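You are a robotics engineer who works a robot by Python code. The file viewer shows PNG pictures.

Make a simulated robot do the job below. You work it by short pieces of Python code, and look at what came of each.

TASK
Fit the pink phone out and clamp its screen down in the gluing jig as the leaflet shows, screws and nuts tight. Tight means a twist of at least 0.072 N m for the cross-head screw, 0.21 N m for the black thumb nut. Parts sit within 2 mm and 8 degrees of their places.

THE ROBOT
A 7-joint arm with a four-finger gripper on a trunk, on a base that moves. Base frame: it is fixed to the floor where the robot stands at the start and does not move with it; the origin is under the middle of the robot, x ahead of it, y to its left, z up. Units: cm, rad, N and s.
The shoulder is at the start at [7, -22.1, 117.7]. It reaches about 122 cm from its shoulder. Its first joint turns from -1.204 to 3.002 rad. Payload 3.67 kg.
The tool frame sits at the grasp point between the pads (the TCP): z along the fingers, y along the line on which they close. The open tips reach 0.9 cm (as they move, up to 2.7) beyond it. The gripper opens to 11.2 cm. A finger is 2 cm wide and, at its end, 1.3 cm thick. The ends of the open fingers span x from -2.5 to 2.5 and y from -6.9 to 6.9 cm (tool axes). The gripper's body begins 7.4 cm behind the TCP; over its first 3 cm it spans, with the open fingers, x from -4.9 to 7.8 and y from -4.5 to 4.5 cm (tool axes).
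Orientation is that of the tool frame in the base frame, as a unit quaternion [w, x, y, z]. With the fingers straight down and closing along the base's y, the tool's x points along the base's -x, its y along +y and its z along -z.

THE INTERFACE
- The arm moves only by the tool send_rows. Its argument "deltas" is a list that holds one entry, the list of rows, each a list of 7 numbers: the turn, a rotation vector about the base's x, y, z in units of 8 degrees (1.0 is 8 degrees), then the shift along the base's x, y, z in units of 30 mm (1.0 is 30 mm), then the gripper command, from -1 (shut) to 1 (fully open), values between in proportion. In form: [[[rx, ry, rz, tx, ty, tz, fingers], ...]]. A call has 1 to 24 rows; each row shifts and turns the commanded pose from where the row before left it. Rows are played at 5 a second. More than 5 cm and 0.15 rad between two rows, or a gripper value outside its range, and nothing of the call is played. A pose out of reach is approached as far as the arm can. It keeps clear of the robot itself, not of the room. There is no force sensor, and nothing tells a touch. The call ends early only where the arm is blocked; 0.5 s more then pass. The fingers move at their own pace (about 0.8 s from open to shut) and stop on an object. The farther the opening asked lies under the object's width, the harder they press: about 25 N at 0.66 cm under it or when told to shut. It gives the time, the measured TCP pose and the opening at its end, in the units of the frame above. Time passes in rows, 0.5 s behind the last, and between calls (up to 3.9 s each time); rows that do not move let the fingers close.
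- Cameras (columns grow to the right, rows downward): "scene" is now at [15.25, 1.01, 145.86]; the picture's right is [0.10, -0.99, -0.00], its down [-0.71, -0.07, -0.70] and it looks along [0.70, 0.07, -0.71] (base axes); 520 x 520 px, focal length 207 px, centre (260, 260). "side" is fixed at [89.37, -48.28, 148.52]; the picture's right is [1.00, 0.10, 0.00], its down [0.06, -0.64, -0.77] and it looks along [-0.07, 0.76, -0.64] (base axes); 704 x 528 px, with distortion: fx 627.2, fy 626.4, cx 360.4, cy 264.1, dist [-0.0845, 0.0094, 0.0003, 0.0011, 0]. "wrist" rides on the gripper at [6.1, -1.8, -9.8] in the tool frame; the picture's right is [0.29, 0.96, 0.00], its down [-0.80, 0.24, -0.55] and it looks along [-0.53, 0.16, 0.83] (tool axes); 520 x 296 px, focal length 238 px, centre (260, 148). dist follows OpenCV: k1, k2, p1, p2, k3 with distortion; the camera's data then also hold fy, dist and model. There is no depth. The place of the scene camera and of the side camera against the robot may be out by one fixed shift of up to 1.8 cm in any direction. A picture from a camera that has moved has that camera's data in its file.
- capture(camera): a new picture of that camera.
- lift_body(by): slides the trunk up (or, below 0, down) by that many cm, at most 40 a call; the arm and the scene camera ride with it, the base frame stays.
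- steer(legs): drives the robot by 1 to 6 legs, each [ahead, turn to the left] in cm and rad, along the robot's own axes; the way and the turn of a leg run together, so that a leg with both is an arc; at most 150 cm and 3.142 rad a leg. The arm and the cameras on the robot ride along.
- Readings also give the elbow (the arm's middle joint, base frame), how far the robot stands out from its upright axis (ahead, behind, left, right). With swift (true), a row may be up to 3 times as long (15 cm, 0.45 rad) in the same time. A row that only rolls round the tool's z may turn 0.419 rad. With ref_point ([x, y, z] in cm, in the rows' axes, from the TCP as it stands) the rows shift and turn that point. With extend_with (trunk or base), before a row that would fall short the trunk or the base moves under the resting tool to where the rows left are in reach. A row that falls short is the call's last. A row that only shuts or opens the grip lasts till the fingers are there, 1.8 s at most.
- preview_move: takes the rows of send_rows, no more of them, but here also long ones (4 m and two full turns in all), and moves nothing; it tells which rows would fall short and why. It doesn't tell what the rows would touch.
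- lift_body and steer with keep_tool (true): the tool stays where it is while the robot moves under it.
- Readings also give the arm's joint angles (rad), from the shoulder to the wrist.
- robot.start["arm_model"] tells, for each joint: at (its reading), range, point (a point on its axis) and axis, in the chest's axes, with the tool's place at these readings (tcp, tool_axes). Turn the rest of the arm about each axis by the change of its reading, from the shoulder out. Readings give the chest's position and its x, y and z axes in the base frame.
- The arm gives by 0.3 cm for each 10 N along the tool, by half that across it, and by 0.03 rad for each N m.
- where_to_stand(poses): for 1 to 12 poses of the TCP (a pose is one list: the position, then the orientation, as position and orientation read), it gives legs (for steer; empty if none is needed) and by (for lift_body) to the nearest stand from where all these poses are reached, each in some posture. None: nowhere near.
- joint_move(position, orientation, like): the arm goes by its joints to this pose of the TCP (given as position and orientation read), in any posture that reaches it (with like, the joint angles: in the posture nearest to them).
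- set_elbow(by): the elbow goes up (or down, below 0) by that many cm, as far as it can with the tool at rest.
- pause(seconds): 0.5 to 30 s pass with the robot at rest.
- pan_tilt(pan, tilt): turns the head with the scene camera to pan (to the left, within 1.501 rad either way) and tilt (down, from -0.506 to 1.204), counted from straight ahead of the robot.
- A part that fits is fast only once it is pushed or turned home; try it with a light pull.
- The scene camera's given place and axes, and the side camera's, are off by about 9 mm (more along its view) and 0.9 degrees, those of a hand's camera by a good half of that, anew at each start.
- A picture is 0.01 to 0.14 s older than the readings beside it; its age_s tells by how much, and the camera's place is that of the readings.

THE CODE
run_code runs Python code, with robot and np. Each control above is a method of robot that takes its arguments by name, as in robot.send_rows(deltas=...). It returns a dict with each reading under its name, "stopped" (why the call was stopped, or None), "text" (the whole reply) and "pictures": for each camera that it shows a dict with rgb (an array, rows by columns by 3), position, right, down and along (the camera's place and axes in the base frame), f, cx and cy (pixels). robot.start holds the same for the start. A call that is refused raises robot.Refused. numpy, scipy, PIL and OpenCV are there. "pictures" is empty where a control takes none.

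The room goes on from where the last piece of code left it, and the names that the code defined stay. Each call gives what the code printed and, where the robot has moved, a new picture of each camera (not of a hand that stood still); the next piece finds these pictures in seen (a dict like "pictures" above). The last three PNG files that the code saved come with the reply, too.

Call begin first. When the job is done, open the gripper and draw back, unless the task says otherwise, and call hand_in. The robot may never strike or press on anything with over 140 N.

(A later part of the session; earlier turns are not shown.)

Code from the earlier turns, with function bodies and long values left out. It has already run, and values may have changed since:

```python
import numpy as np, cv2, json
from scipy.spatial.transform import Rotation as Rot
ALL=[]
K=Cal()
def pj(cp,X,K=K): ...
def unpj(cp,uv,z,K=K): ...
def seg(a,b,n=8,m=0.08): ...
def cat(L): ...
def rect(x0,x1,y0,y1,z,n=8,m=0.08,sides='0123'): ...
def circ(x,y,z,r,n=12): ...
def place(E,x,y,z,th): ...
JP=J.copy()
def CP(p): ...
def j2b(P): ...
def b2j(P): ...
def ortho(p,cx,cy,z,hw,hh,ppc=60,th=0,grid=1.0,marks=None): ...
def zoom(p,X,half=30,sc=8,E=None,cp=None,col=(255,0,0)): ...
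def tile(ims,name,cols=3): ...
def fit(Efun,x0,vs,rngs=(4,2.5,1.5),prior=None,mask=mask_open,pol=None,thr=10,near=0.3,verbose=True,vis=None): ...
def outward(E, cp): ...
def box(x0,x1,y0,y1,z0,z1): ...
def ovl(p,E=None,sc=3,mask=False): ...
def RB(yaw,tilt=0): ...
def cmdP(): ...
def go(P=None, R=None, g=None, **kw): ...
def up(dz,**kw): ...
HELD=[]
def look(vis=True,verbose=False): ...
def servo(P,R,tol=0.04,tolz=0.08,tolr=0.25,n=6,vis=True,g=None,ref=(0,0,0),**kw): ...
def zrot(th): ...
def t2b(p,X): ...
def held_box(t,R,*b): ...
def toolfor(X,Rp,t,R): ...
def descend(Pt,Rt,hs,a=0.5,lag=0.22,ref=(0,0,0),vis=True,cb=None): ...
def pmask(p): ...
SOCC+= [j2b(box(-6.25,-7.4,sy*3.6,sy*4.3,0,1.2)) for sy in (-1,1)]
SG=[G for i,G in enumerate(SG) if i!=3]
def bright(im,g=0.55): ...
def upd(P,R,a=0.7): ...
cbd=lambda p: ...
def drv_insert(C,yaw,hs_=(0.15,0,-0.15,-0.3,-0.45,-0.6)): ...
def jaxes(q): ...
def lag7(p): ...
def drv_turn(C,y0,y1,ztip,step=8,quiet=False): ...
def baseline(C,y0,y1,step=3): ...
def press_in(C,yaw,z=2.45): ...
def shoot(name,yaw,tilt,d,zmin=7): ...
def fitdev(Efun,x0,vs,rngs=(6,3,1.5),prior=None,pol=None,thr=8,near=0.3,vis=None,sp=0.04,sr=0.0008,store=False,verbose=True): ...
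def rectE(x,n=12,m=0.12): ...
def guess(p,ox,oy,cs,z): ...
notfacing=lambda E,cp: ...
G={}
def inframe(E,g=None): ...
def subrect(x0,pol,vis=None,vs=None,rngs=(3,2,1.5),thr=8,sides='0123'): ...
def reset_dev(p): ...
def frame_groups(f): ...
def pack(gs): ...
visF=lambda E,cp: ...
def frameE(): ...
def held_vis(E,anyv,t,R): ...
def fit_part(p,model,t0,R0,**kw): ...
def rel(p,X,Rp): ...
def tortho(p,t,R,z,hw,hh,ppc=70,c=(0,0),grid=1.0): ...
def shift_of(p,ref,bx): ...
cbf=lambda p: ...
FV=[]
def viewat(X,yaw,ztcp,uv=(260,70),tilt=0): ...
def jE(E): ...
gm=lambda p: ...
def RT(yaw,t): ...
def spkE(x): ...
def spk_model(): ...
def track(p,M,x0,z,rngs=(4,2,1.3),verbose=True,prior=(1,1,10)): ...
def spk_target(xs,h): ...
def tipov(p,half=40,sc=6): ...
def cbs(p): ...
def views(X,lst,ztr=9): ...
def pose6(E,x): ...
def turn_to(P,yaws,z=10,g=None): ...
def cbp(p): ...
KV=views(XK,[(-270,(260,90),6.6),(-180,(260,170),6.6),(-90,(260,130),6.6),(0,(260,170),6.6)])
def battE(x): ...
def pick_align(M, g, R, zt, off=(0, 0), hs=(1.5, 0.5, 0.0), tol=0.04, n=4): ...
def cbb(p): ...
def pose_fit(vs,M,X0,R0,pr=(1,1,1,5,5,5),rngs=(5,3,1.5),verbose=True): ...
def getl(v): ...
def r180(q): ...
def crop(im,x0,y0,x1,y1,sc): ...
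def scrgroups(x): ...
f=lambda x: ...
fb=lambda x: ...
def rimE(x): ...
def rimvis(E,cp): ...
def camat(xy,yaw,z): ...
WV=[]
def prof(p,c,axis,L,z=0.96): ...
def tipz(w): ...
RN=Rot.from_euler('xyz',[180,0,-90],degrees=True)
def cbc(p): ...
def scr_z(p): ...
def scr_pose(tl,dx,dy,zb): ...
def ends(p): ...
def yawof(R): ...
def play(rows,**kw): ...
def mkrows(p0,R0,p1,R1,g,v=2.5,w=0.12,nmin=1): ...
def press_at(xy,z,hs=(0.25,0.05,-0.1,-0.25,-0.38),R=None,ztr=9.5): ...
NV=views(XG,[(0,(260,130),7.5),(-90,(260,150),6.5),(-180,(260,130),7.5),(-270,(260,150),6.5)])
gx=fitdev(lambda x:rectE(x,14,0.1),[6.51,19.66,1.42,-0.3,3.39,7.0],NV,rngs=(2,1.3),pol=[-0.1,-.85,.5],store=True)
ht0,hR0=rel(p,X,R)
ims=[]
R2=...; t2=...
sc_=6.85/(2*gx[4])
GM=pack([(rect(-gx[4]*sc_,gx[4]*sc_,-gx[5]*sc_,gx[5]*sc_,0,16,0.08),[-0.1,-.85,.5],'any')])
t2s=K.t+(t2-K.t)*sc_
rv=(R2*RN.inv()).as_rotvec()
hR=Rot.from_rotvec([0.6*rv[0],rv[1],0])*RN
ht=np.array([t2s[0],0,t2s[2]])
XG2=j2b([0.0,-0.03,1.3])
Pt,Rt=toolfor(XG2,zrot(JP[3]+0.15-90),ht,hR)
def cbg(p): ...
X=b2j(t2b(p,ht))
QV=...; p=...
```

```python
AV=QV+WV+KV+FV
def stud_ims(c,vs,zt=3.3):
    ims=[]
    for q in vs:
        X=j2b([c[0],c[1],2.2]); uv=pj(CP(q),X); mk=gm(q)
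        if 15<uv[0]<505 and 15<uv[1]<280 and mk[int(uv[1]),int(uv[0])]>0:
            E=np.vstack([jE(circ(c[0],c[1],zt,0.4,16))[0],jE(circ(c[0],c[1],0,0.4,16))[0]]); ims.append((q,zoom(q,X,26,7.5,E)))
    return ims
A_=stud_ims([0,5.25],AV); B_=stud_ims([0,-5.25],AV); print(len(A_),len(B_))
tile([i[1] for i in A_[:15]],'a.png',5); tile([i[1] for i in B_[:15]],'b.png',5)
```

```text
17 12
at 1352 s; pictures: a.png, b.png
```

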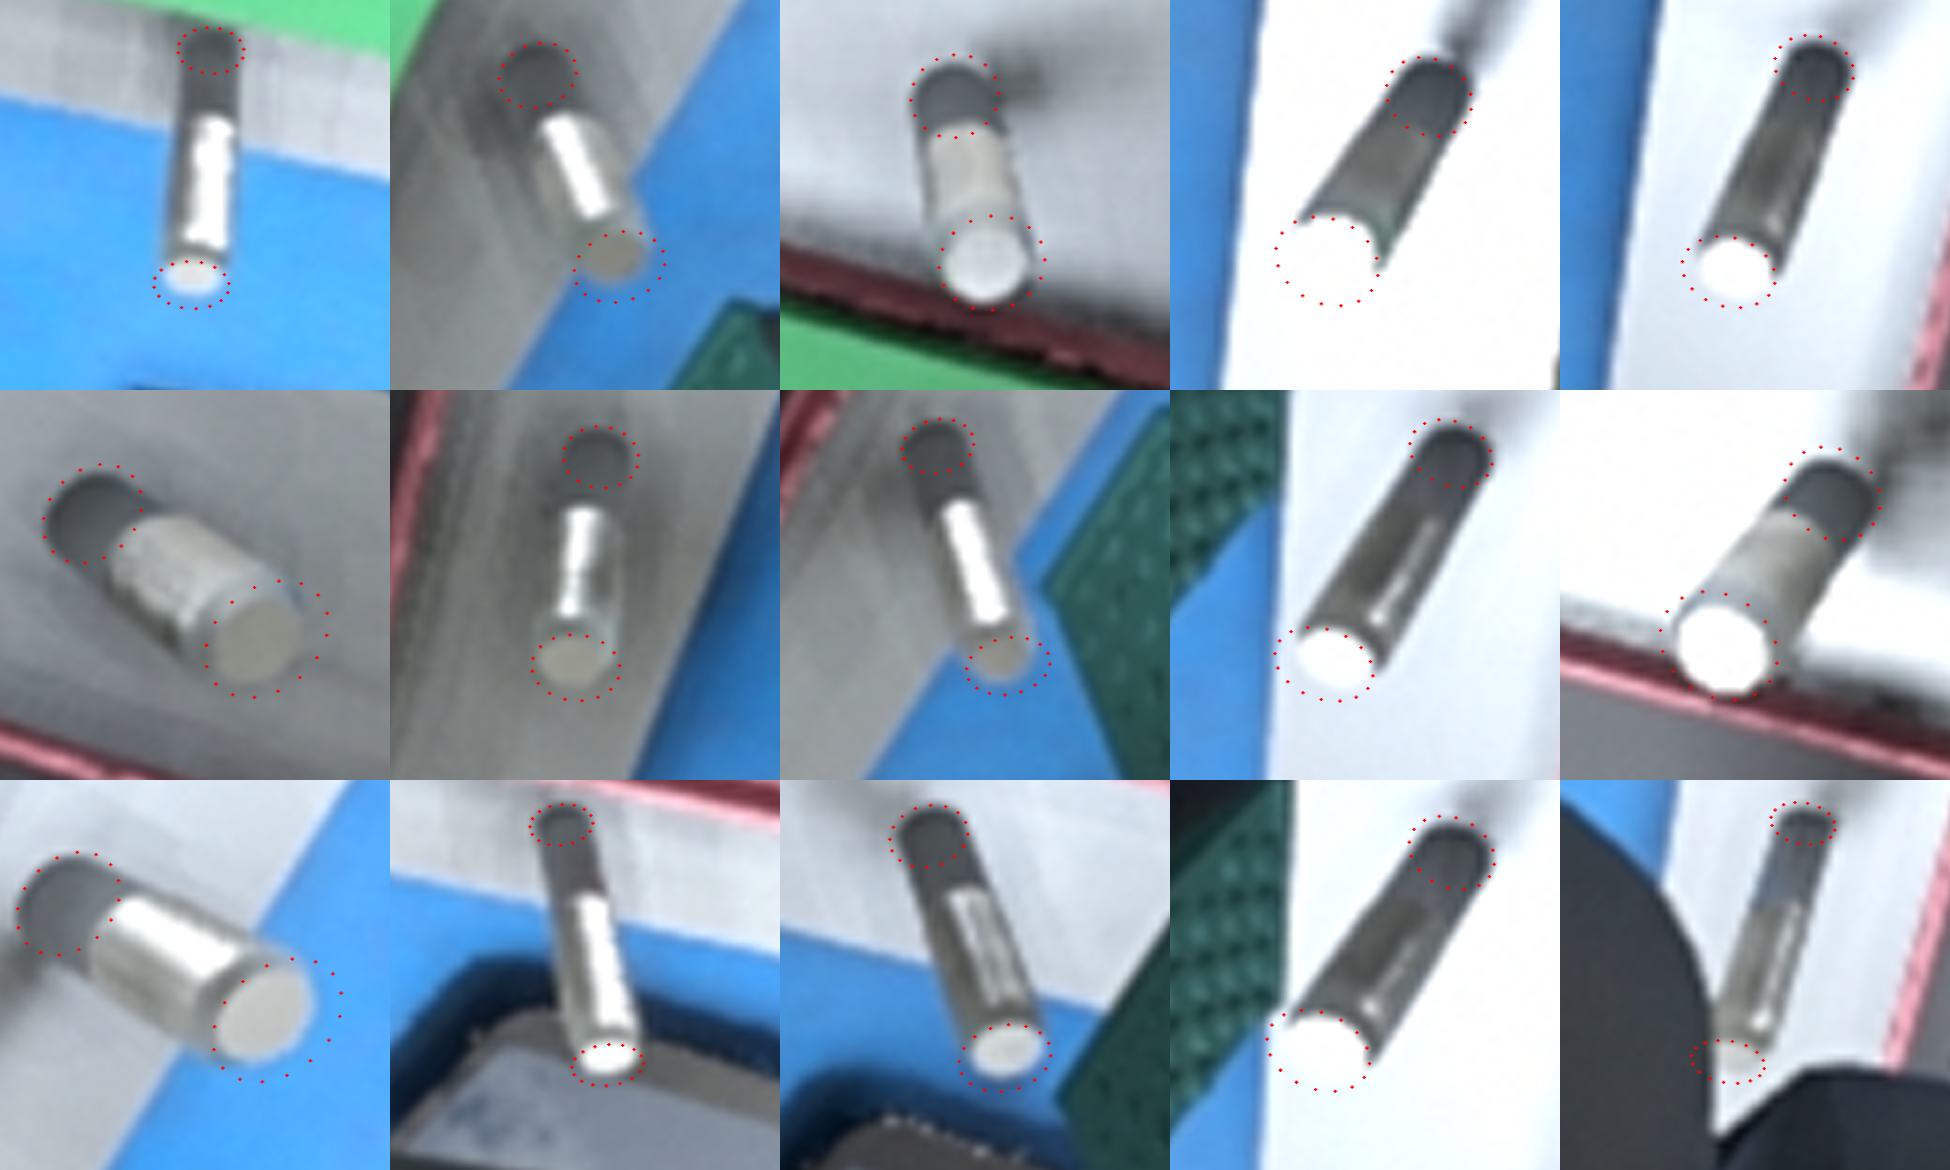

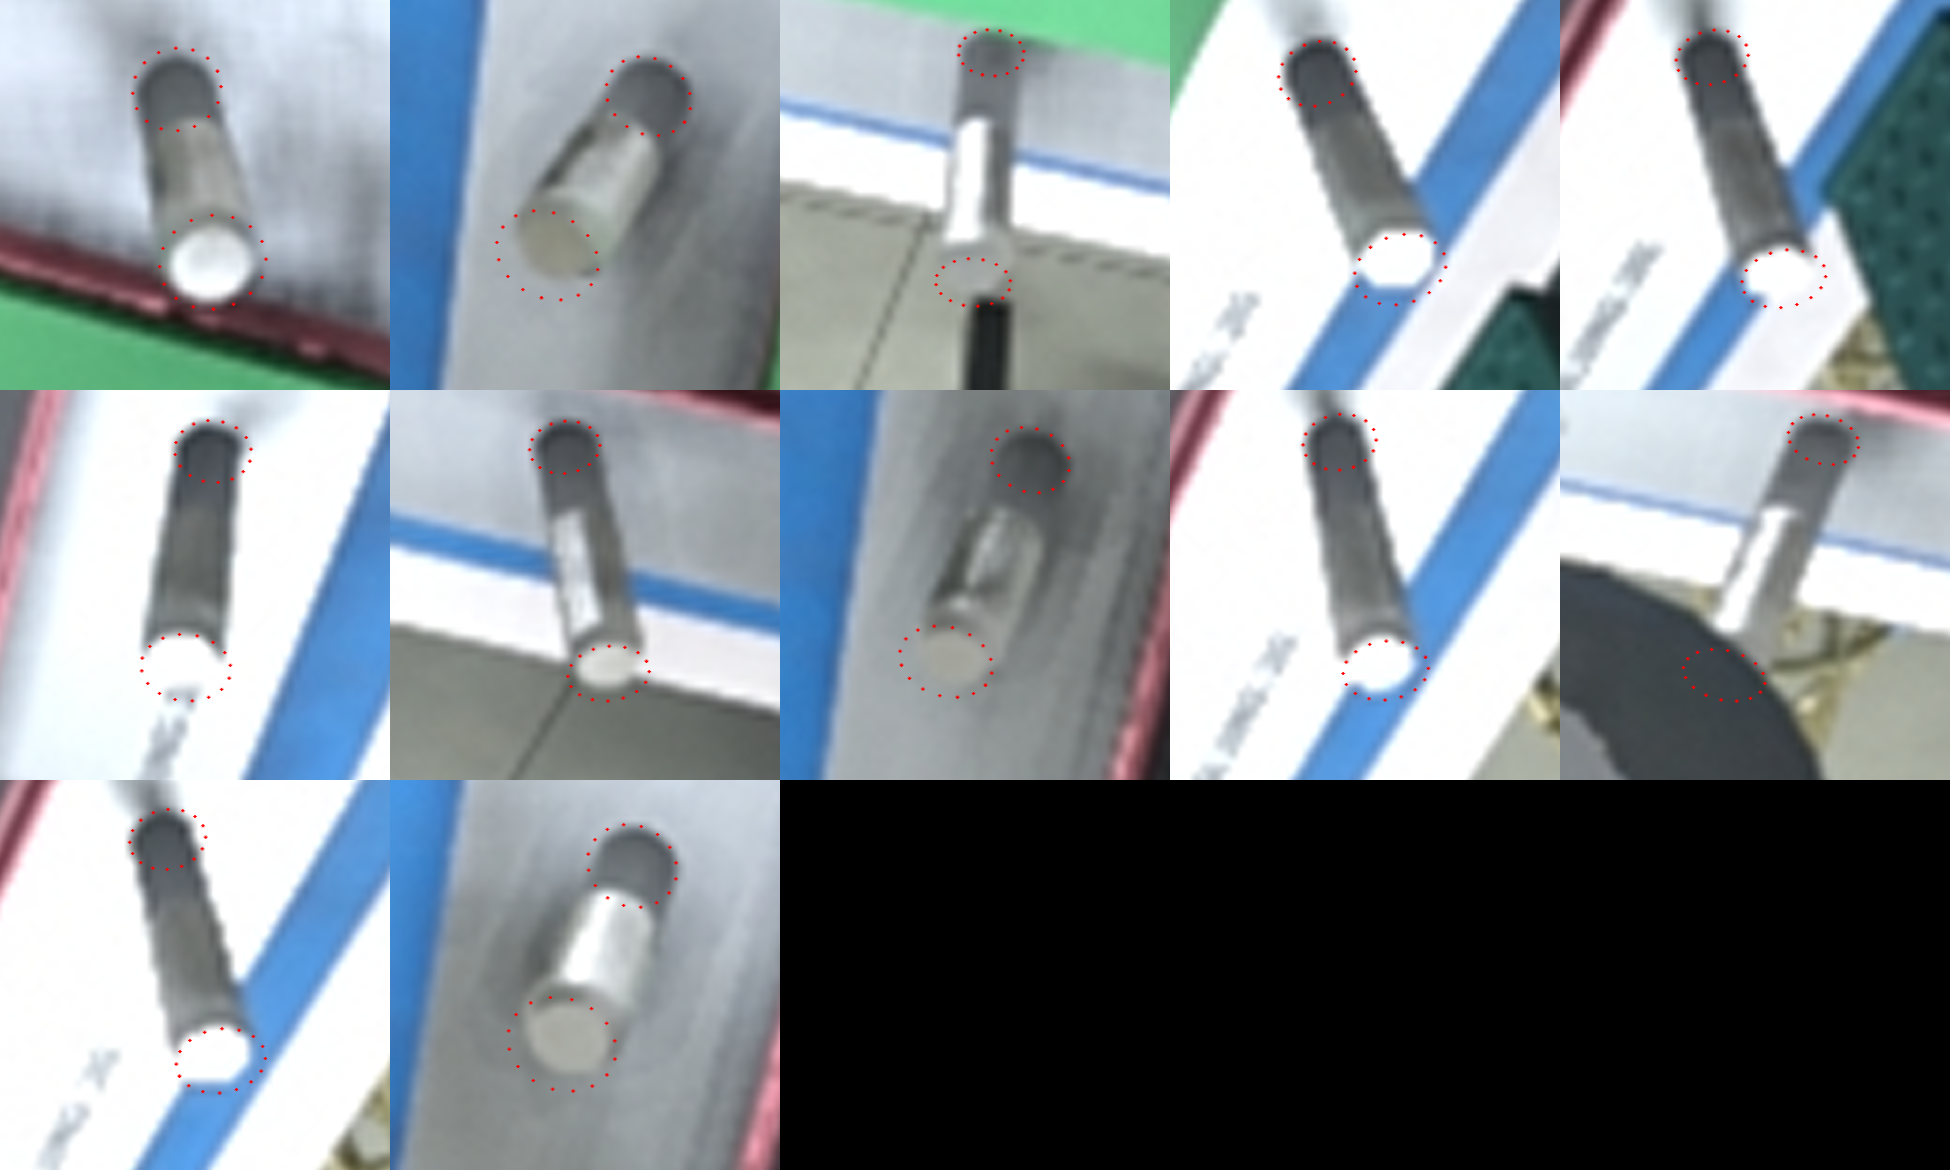

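```python
ST=[]
for c,L_ in (([0,5.22],A_),([0,-5.22],B_)):
    vs=[i[0] for i in L_]
    x=fit(lambda x:jE(circ(x[0],x[1],x[2],x[3],16)),[*c,3.2,0.3],vs,rngs=(1.5,1.2,1.0),mask=gm,pol=[-.6,-.5,-.6],thr=6); ST.append(x)
XL=np.array(G['plate'][:3]); a0=G['plate'][3]
LV=views(XL,[(-270+a0,(260,150),8.0),(-180+a0,(260,130),8.5),(-90+a0,(260,150),8.0),(0+a0,(260,150),8.0)],ztr=10)
tile([ovl(q,None,1.9) for q in LV],'a.png',2)
tile([bright(ortho(q,*XL,6.6,7,70,a0,1),0.7) for q in LV],'b.png',2)
```

```text
fit [-0.001  5.206  3.23   0.304] n [16, 4, 16, 5, 16, 12, 13, 13, 16, 16, 16, 16, 13, 4, 0, 16, 0] med px 0.21
fit [-0.001 -5.206  3.231  0.307] n [16, 1, 12, 15, 16, 12, 14, 11, 16, 0, 15, 16] med px 0.25
[8, 8, 1, 12]
at 1370 s; pictures: scene, wrist, side, a.png, b.png
```

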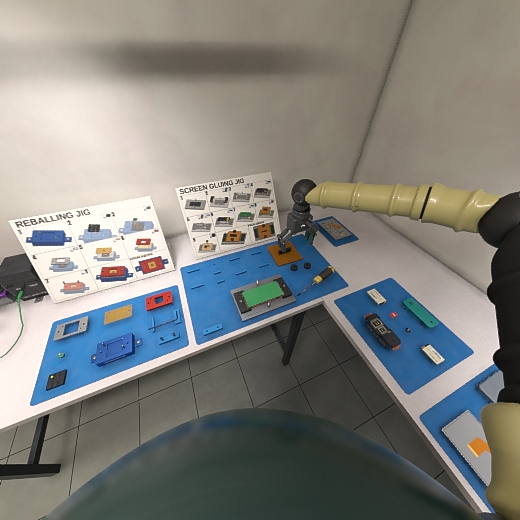

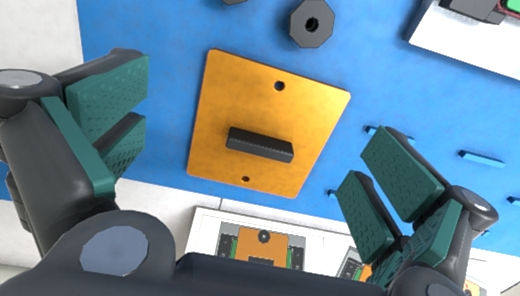

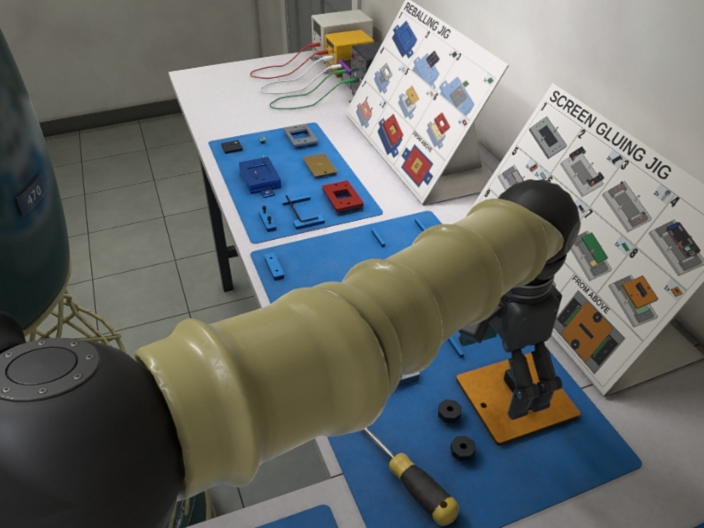

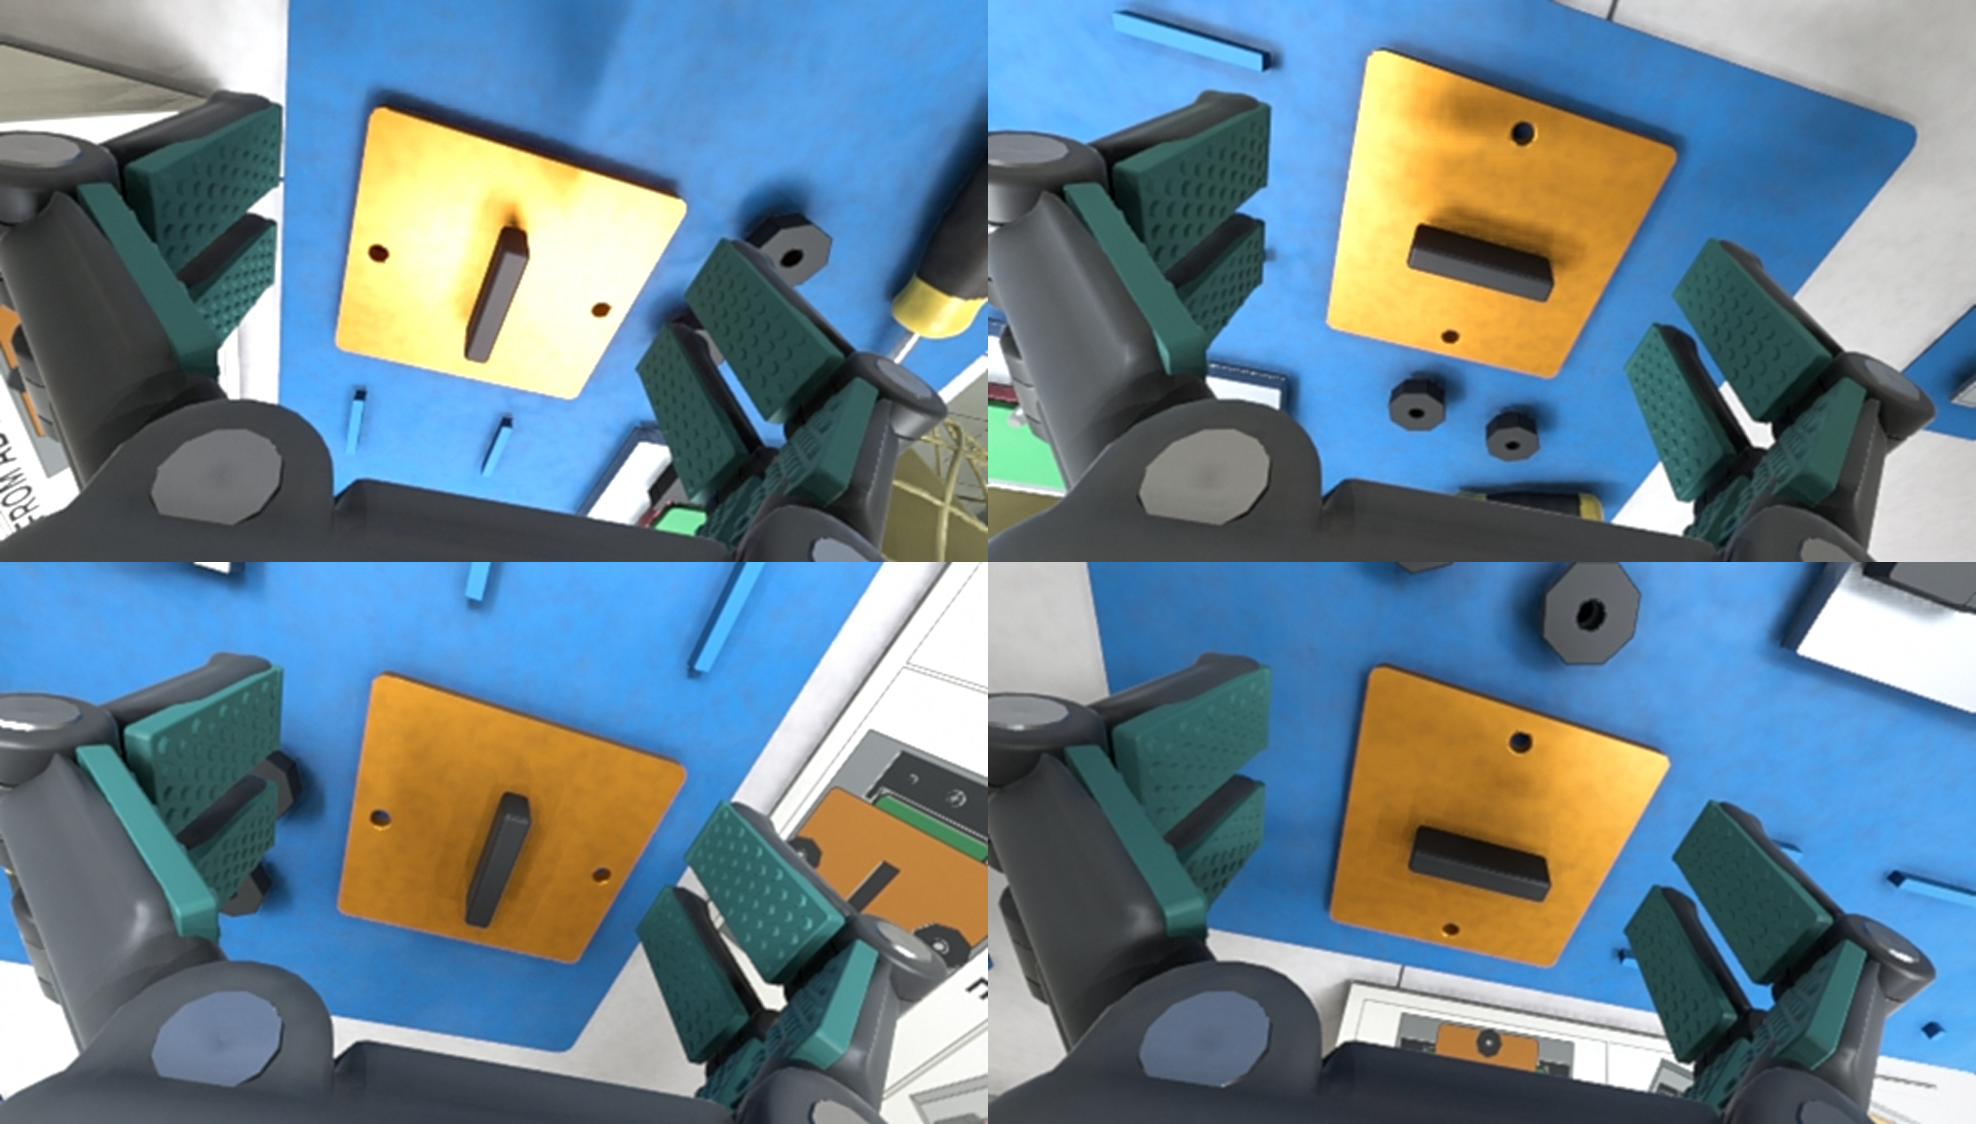

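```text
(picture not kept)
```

```python
OR=[-.8,-.35,.45]
def plgroups(x): # hx,hy,hole y,hole r, handle hx,hy,h
    return [(rect(-x[0],x[0],-x[1],x[1],0,14,0.08),OR,'any'),(circ(0,x[2],0,x[3],12),[.8,.55,.1],'any'),(circ(0,-x[2],0,x[3],12),[.8,.55,.1],'any'),(rect(-x[4],x[4],-x[5],x[5],x[6],8,0.12),[.8,.55,0],'away')]
x0=[6.02,6.42,5.2,0.43,2.9,0.45,2.1]; E_,pol_,anyv_=pack(plgroups(x0))
pl=fitdev(lambda x:place(pack(plgroups(x[4:]))[0],*x[:4]),[*XL,a0,*x0],LV,rngs=(3,2,1.3),pol=pol_,vis=lambda E,cp:anyv_|(outward(E,cp)<0.0),store=True); print(pl)
G['plate']=np.r_[pl[:6]]; PM=pack(plgroups(pl[4:])[:3])
Rl=RB(-90+pl[3]); ZT=pl[2]+0.45+tipz(0.9); print(ZT)
go(np.r_[pl[:2],10],Rl,g=2.6); p=look(); upd(p['P'],p['R'])
p,xs=pick_align(PM,G['plate'],Rl,ZT,hs=(2.4,1.0,0),n=5,tol=0.05)
X,R,r=pose_fit([p],PM,[xs[0],xs[1],pl[2]],zrot(xs[2]),rngs=(2,1.3)); ht0,hR0=rel(p,X,R); print(ht0,hR0.as_euler('xyz',degrees=True))
tile([ovl(p,place(PM[0],xs[0],xs[1],pl[2],xs[2])[0],3)],'a.png',1)
```

```text
fit [18.178 18.751  1.09  -1.793  6.007  6.414  5.192  0.413  2.946  0.542  2.036] n [96, 104, 96, 96] med px 0.10
[18.178 18.751  1.09  -1.793  6.007  6.414  5.192  0.413  2.946  0.542  2.036]
4.119537774288591
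h 2.4 2 True e [-0.046 -0.051 -0.045] er [-0.256  0.264  0.19 ] xs [18.217 18.657 -1.755] n 0
h 1.0 2 True e [ 0.12  -0.02  -0.014] er [-0.197  0.05   0.098] xs [18.204 18.682 -1.893] n 0
h 0 4 False e [-0.03   0.094  0.062] er [-0.16   0.058 -0.181] xs [18.171 18.716 -1.72 ] n 0
fit [18.163 18.767  1.215 -0.078 -0.344 -0.117] n [42] med px 0.06
[-0.026 -0.034  2.967] [-179.905    0.399  179.937]
at 1380 s; pictures: scene, wrist, side, a.png
```

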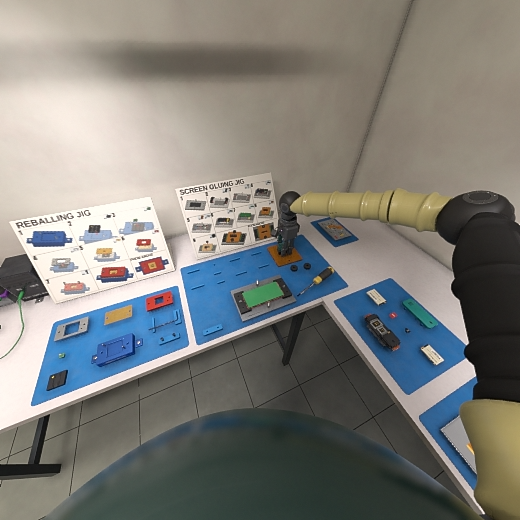

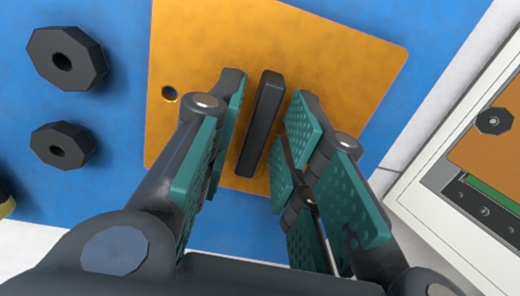

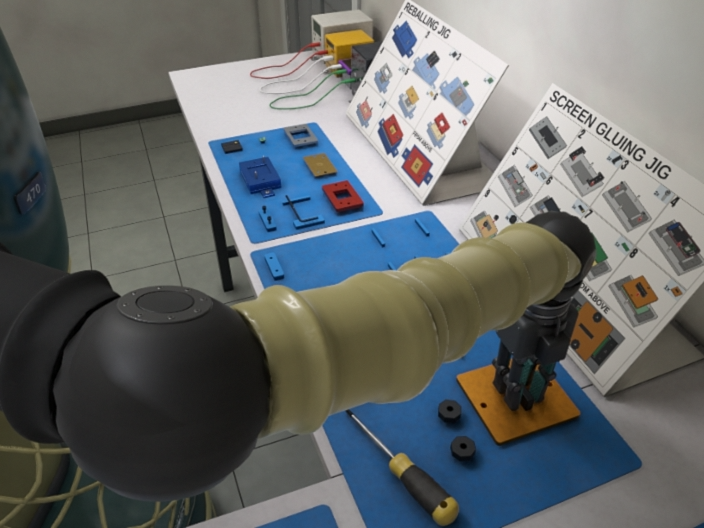

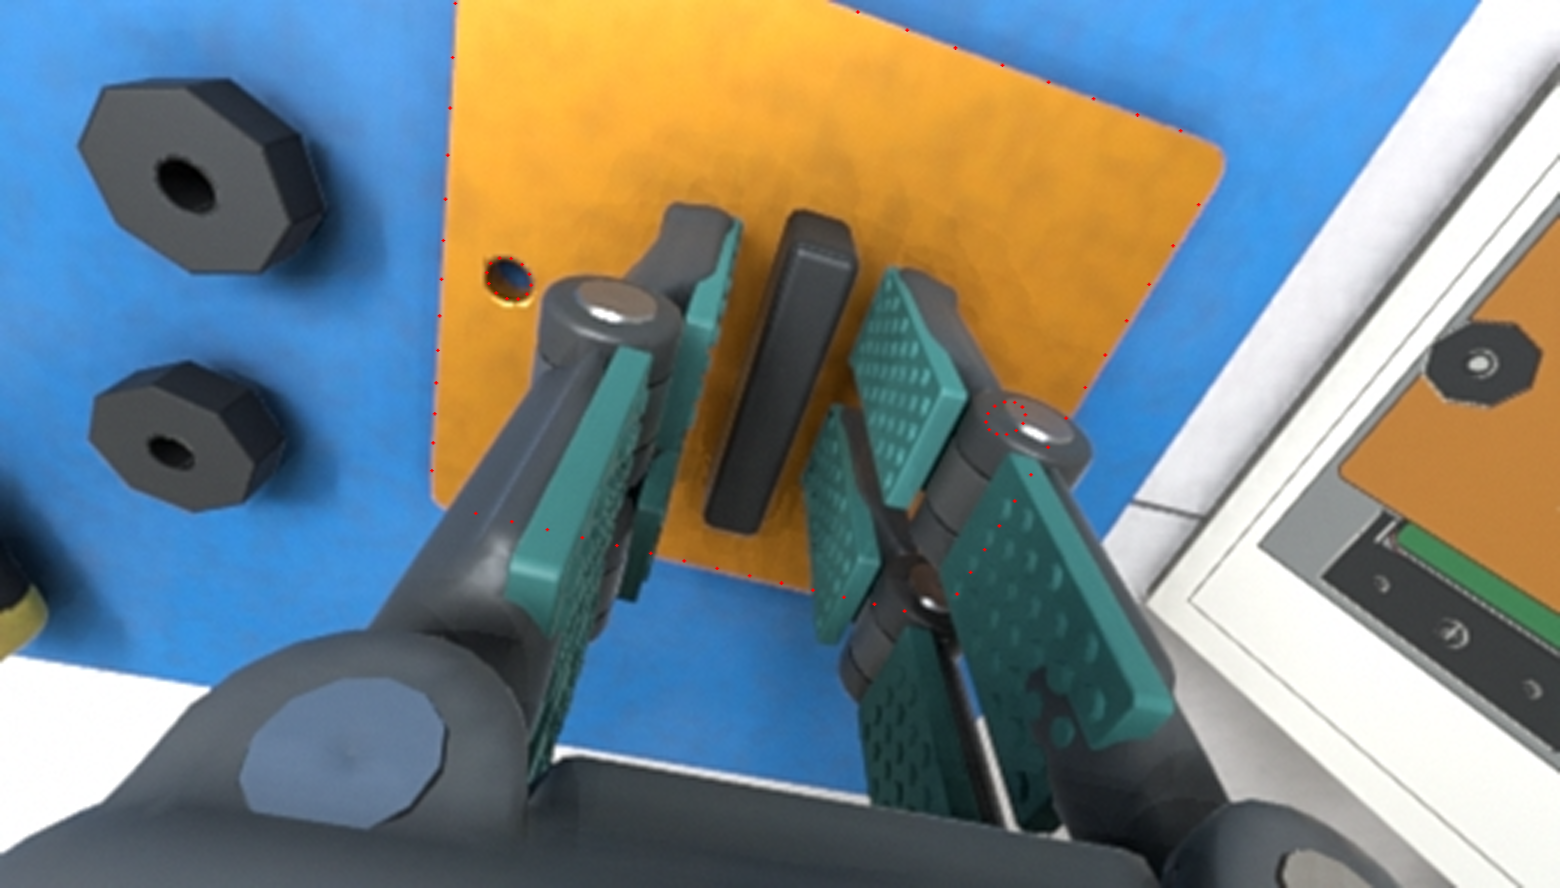

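```python
ims=[]
go(g=0.35,hold=3); p=look(); print(p['grip'],p['P']); ims.append(ovl(p,None,1.9))
t1,R1=fit_part(p,PM,ht0,hR0,sp=0.1,sr=0.02,rngs=(3,2,1.3))
up(0.8,v=0.3); p=look(); print(p['grip'],p['P']); 
t2,R2=fit_part(p,PM,ht0,hR0,sp=0.1,sr=0.02,rngs=(3,2,1.3)); ims.append(ovl(p,t2b(p,p['hE']),1.9))
RN2=Rot.from_euler('xyz',[180,0,180],degrees=True); print((R2*RN2.inv()).as_rotvec(degrees=True))
tile(ims,'a.png',2)
```

```text
1.19 [18.206 18.831  4.159]
held t [ 0.016 -0.005  2.955] dt [ 0.043  0.029 -0.013] dr [0.01  0.066 0.019] n 41 0 med 0.06
1.19 [18.102 18.83   4.732]
held t [ 0.016 -0.005  2.951] dt [ 0.043  0.029 -0.016] dr [ 0.005  0.024 -0.005] n 40 0 med 0.06
[-0.09  -0.374 -0.068]
at 1382 s; pictures: scene, wrist, side, a.png
```

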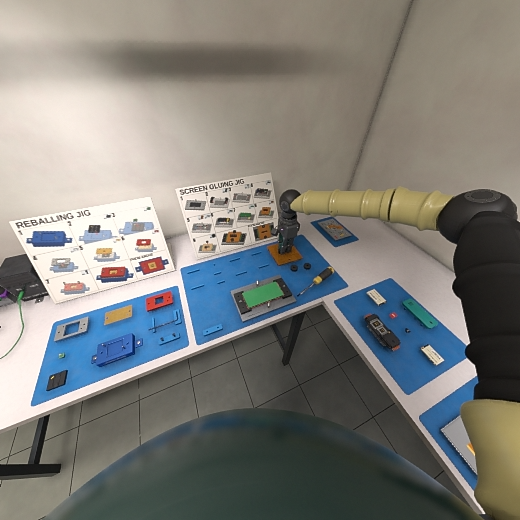

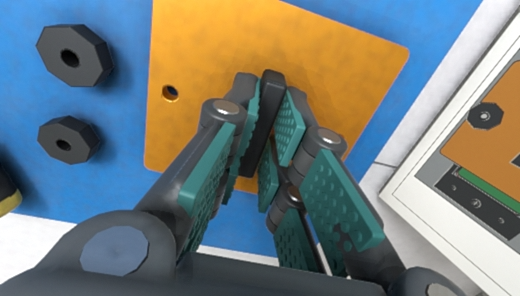

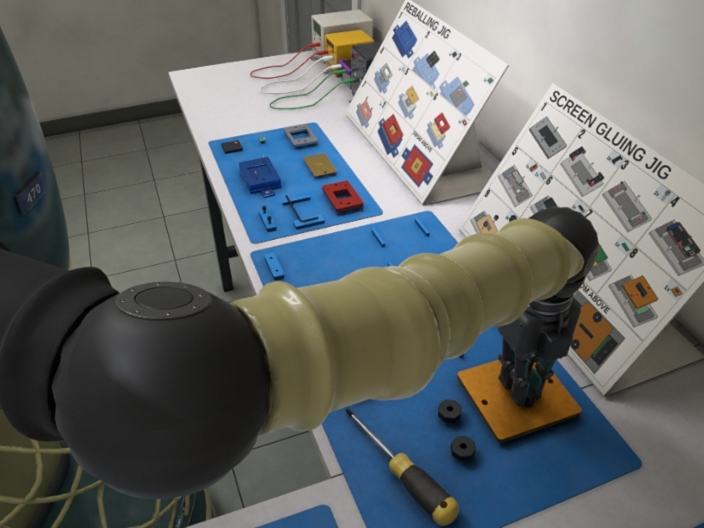

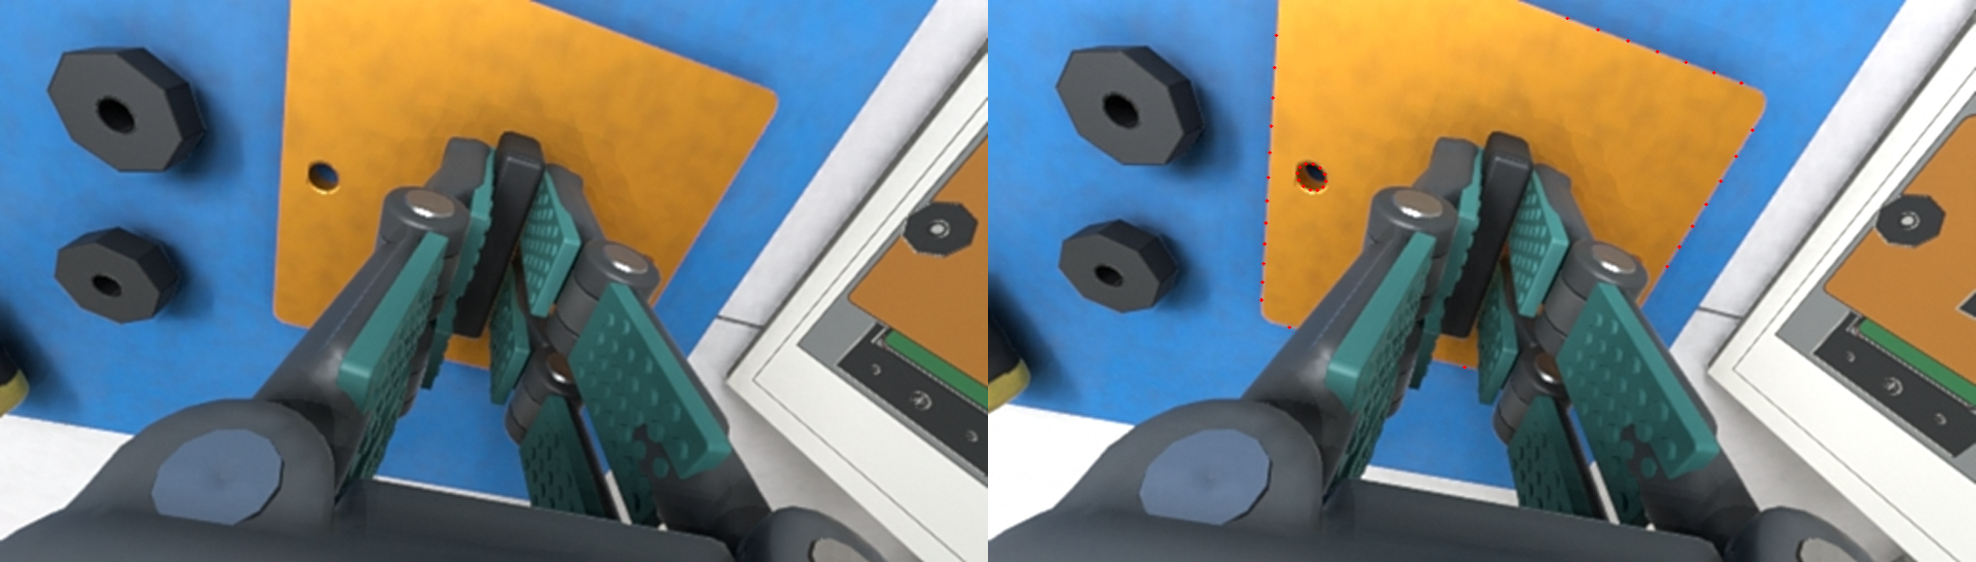

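```python
ht=np.array([0.0,0,2.99]); hR=Rot.from_rotvec(np.radians([0,-0.25,0]))*RN2; pref=p
HELD[:]=[held_box(ht,hR,-6.05,6.05,-6.45,6.45,-0.8,0.03)]
XL2=j2b([0,0,2.1]); Pt,Rt=toolfor(XL2,zrot(JP[3]),ht,hR); print(Pt)   # h=0: seated; studs meet the underside at h=1.93
go(np.r_[cmdP()[:2],11],v=1.0); go(np.r_[Pt[:2],11],Rt,v=1.2); p=look(); upd(p['P'],p['R'])
p=servo(Pt+[0,0,2.6],Rt,tol=0.05,n=5,ref=ht,v=0.8); print(p['dev'])
t3,R3=fit_part(p,PM,t2,R2,sp=0.1,sr=0.02,rngs=(2,1.3))
tile([ovl(p,p['used'],3)],'a.png',1)
```

```text
[-0.386  1.18   6.577]
servo 0 OK P [-0.411  1.194  9.19 ] e [-0.032  0.025  0.013] er [ 0.226  0.121 -0.15 ] n 7 grip 1.19
[-0.119  0.085 -0.07   0.001 -0.    -0.   ]
held t [0.012 0.041 3.028] dt [-0.004  0.046  0.077] dr [ 0.1    0.438 -0.057] n 36 0 med 0.14
at 1390 s; pictures: scene, wrist, side, a.png
```

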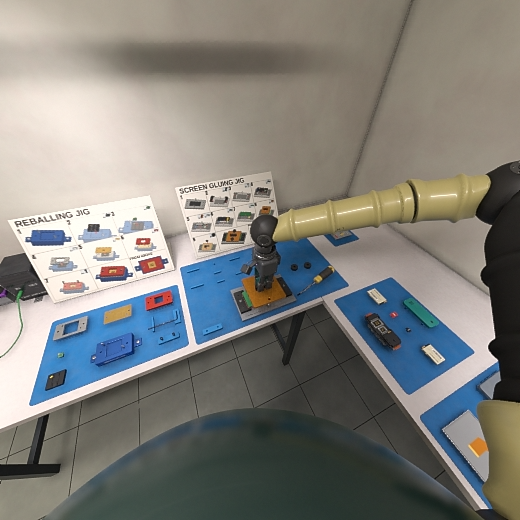

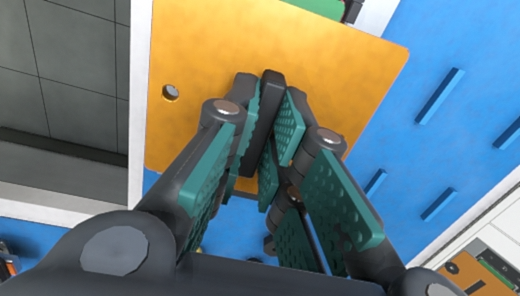

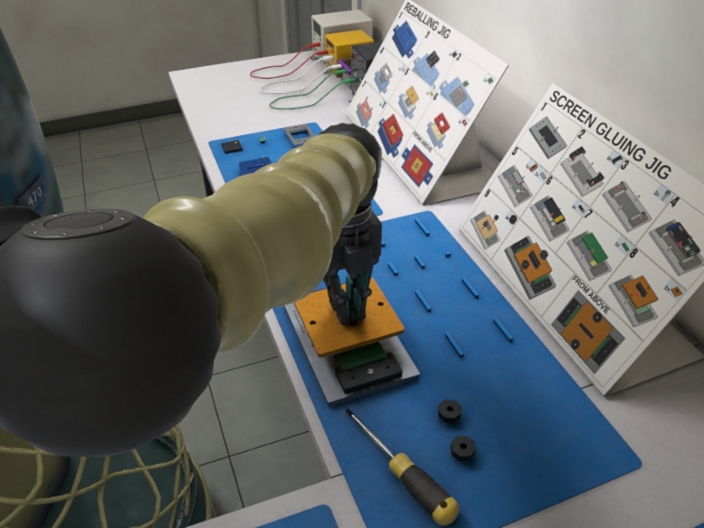

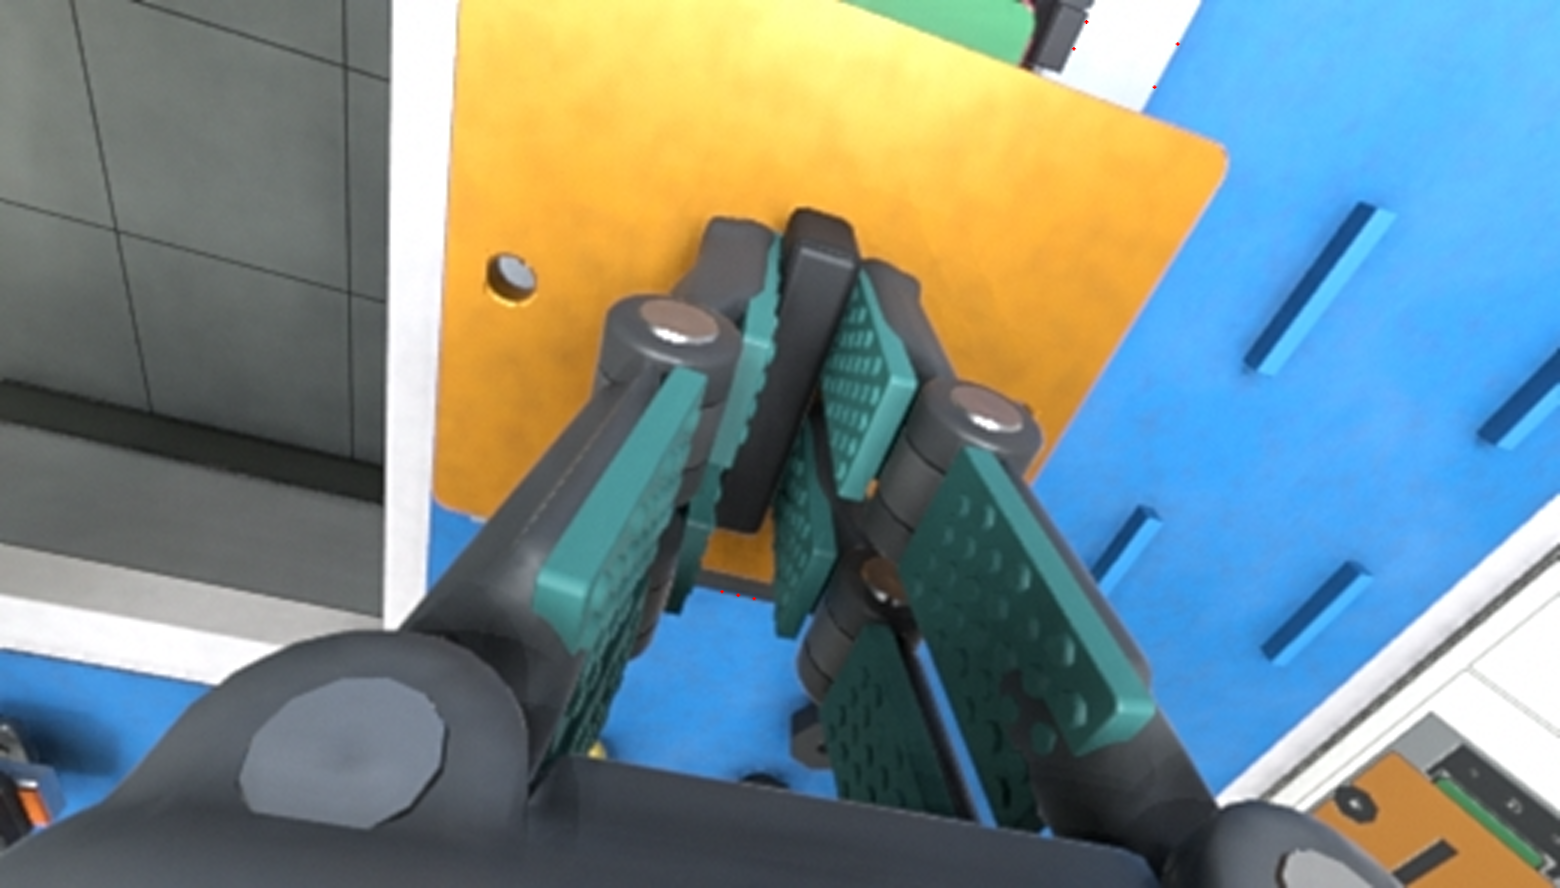

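```python
print(type(ALL),len(ALL)); 
for g_ in SG: print(len(g_['X']),g_['rule'],g_['occ'],g_['X'].min(0),g_['X'].max(0))
rec=[q for q in ALL[-140:] if 'used' in q and len(q['used'])>55]
print(len(rec))
cands=[unpj(CP(p),np.array(u)/3,1.09) for u in ((1320,290),(1530,415),(1130,550),(1318,615))]; print(cands)
tile([bright(ortho(q,1.5,18.5,1.09,10,8,45,0,1),0.8) for q in (QV[0],QV[1],p,LV[0])],'a.png',2)
```

```text
<class 'list'> 858
160 any True [-10.958  -5.695   1.487] [10.16   8.056  1.567]
38 away False [ 6.26  -3.142  2.692] [9.668 5.422 2.692]
38 away False [-10.466  -3.062   2.692] [-7.058  5.503  2.692]
20 any False [-23.92   -7.307   0.215] [-2.08  -7.197  0.215]
16 away False [-9.484  0.838  2.98 ] [-8.714  1.608  2.98 ]
16 away False [7.916 0.753 2.98 ] [8.686 1.523 2.98 ]
66
[array([-3.991, 15.248,  1.09 ]), array([-2.556, 23.883,  1.09 ]), array([ 5.5  , 15.431,  1.09 ]), array([ 6.275, 23.628,  1.09 ])]
at 1390 s; pictures: a.png
```

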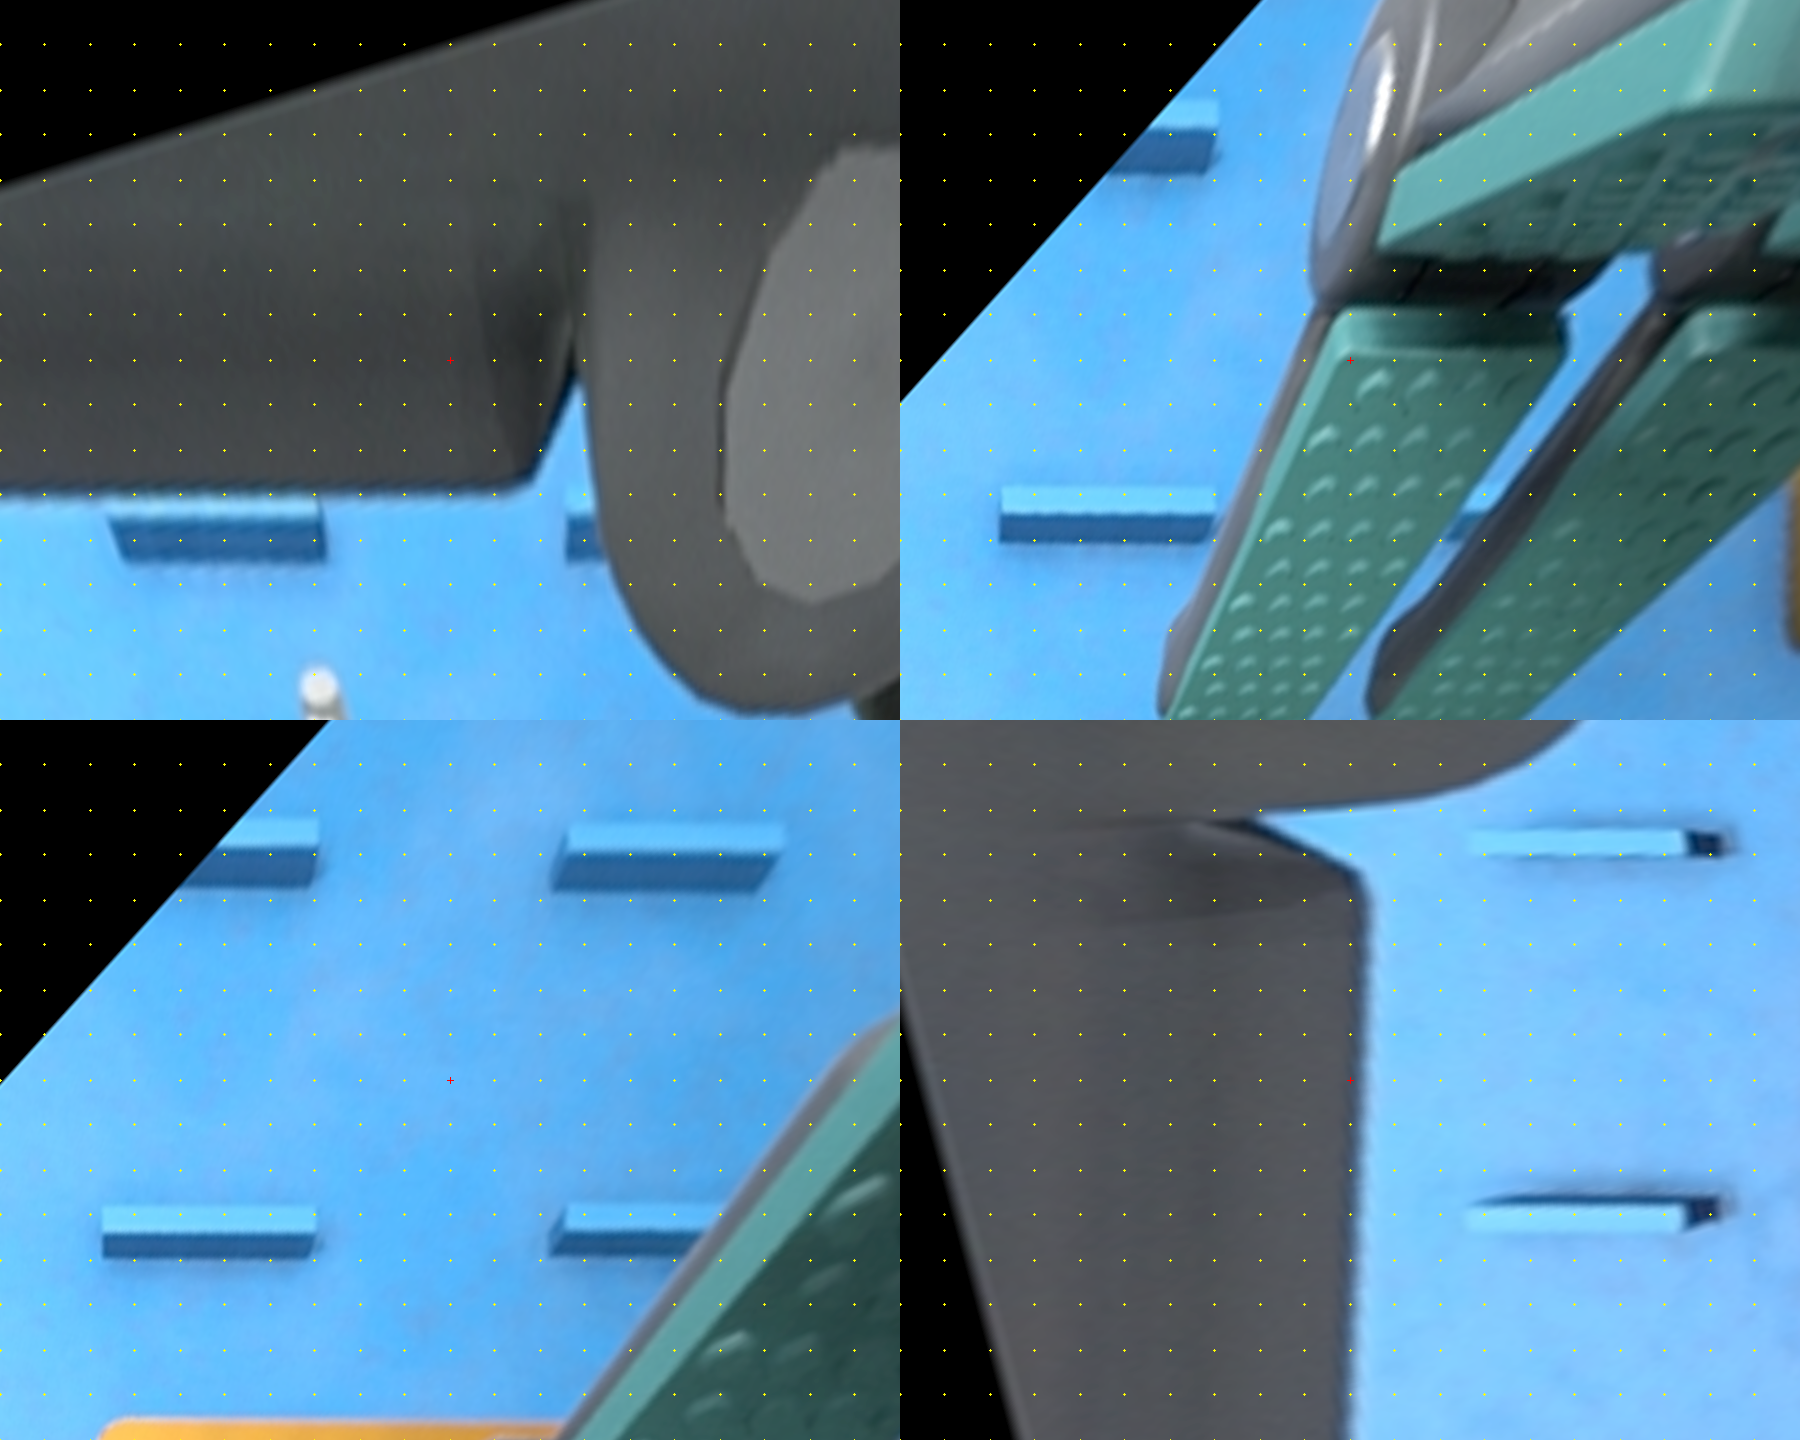

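```python
def pm_(q): 
    return pmask(q)
RESTS=[]
rec90=[q for q in rec if abs((yawof(q['R'])+90+180)%360-180)<8]; print(len(rec90))
ids=[q['id'] for q in rec90]; 
padid=NV[-1]['id']
for x0,use in (([-3.85,15.4,1.09,0,2.37,0.29],rec90),([-3.8,24.0,1.09,0,2.37,0.29],rec90),([6.45,15.42,1.09,0,2.37,0.29],[q for q in rec90 if q['id']>padid+18]),([6.5,23.9,1.09,0,2.37,0.29],[q for q in rec90 if q['id']>padid+18])):
    f=lambda x:place(cat([rect(-x[3],x[3],-x[4],x[4],0,7,0.1,'02'),rect(-x[3],x[3],-x[4],x[4],0,2,0.35,'13')]),x[0],x[1],1.09,x[2])
    x=fit(f,[x0[0],x0[1],0,2.37,0.29],use[-24:],rngs=(2,1.3),mask=pm_,pol=[-.5,-.65,-.5],thr=8,prior=[.2,.2,1,.05,.05],verbose=False); print(x,len(use)); RESTS.append(f(x))
E=cat(RESTS)
be=fit(lambda x:seg([-14,x[0],x[2]],[12,x[1],x[2]],26,0.02),[-8.45,-8.4,0.0],rec90[-30:],rngs=(4,2,1.3),mask=pm_,pol=[.58,.58,.58],prior=[1,1,0.001],verbose=True)
EB=seg([-14,be[0],0],[12,be[1],0],14,0.02)
tile([ovl(p,np.vstack([E[0],EB[0]]),3),ovl(QV[1],np.vstack([E[0],EB[0]]),3)],'a.png',1)
```

```text
59
[-3.843 15.382 -0.1    2.376  0.301] 59
[-3.775 23.977 -0.057  2.372  0.312] 59
[ 6.45 15.42  0.    2.37  0.29] 17
[ 6.489 23.819  0.021  2.371  0.316] 17
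numpy/_core/fromnumeric.py:3860: RuntimeWarning: Mean of empty slice.
  return _methods._mean(a, axis=axis, dtype=dtype,
numpy/_core/_methods.py:144: RuntimeWarning: invalid value encountered in scalar divide
  ret = ret.dtype.type(ret / rcount)
fit [-8.45 -8.4   0.  ] n [0, 0, 0, 0, 0, 0, 0, 0, 0, 0, 0, 0, 0, 0, 0, 0, 0, 0, 0, 0, 0, 0, 0, 0, 0, 0, 0, 0, 0, 0] med px nan
at 1390 s; pictures: a.png
```

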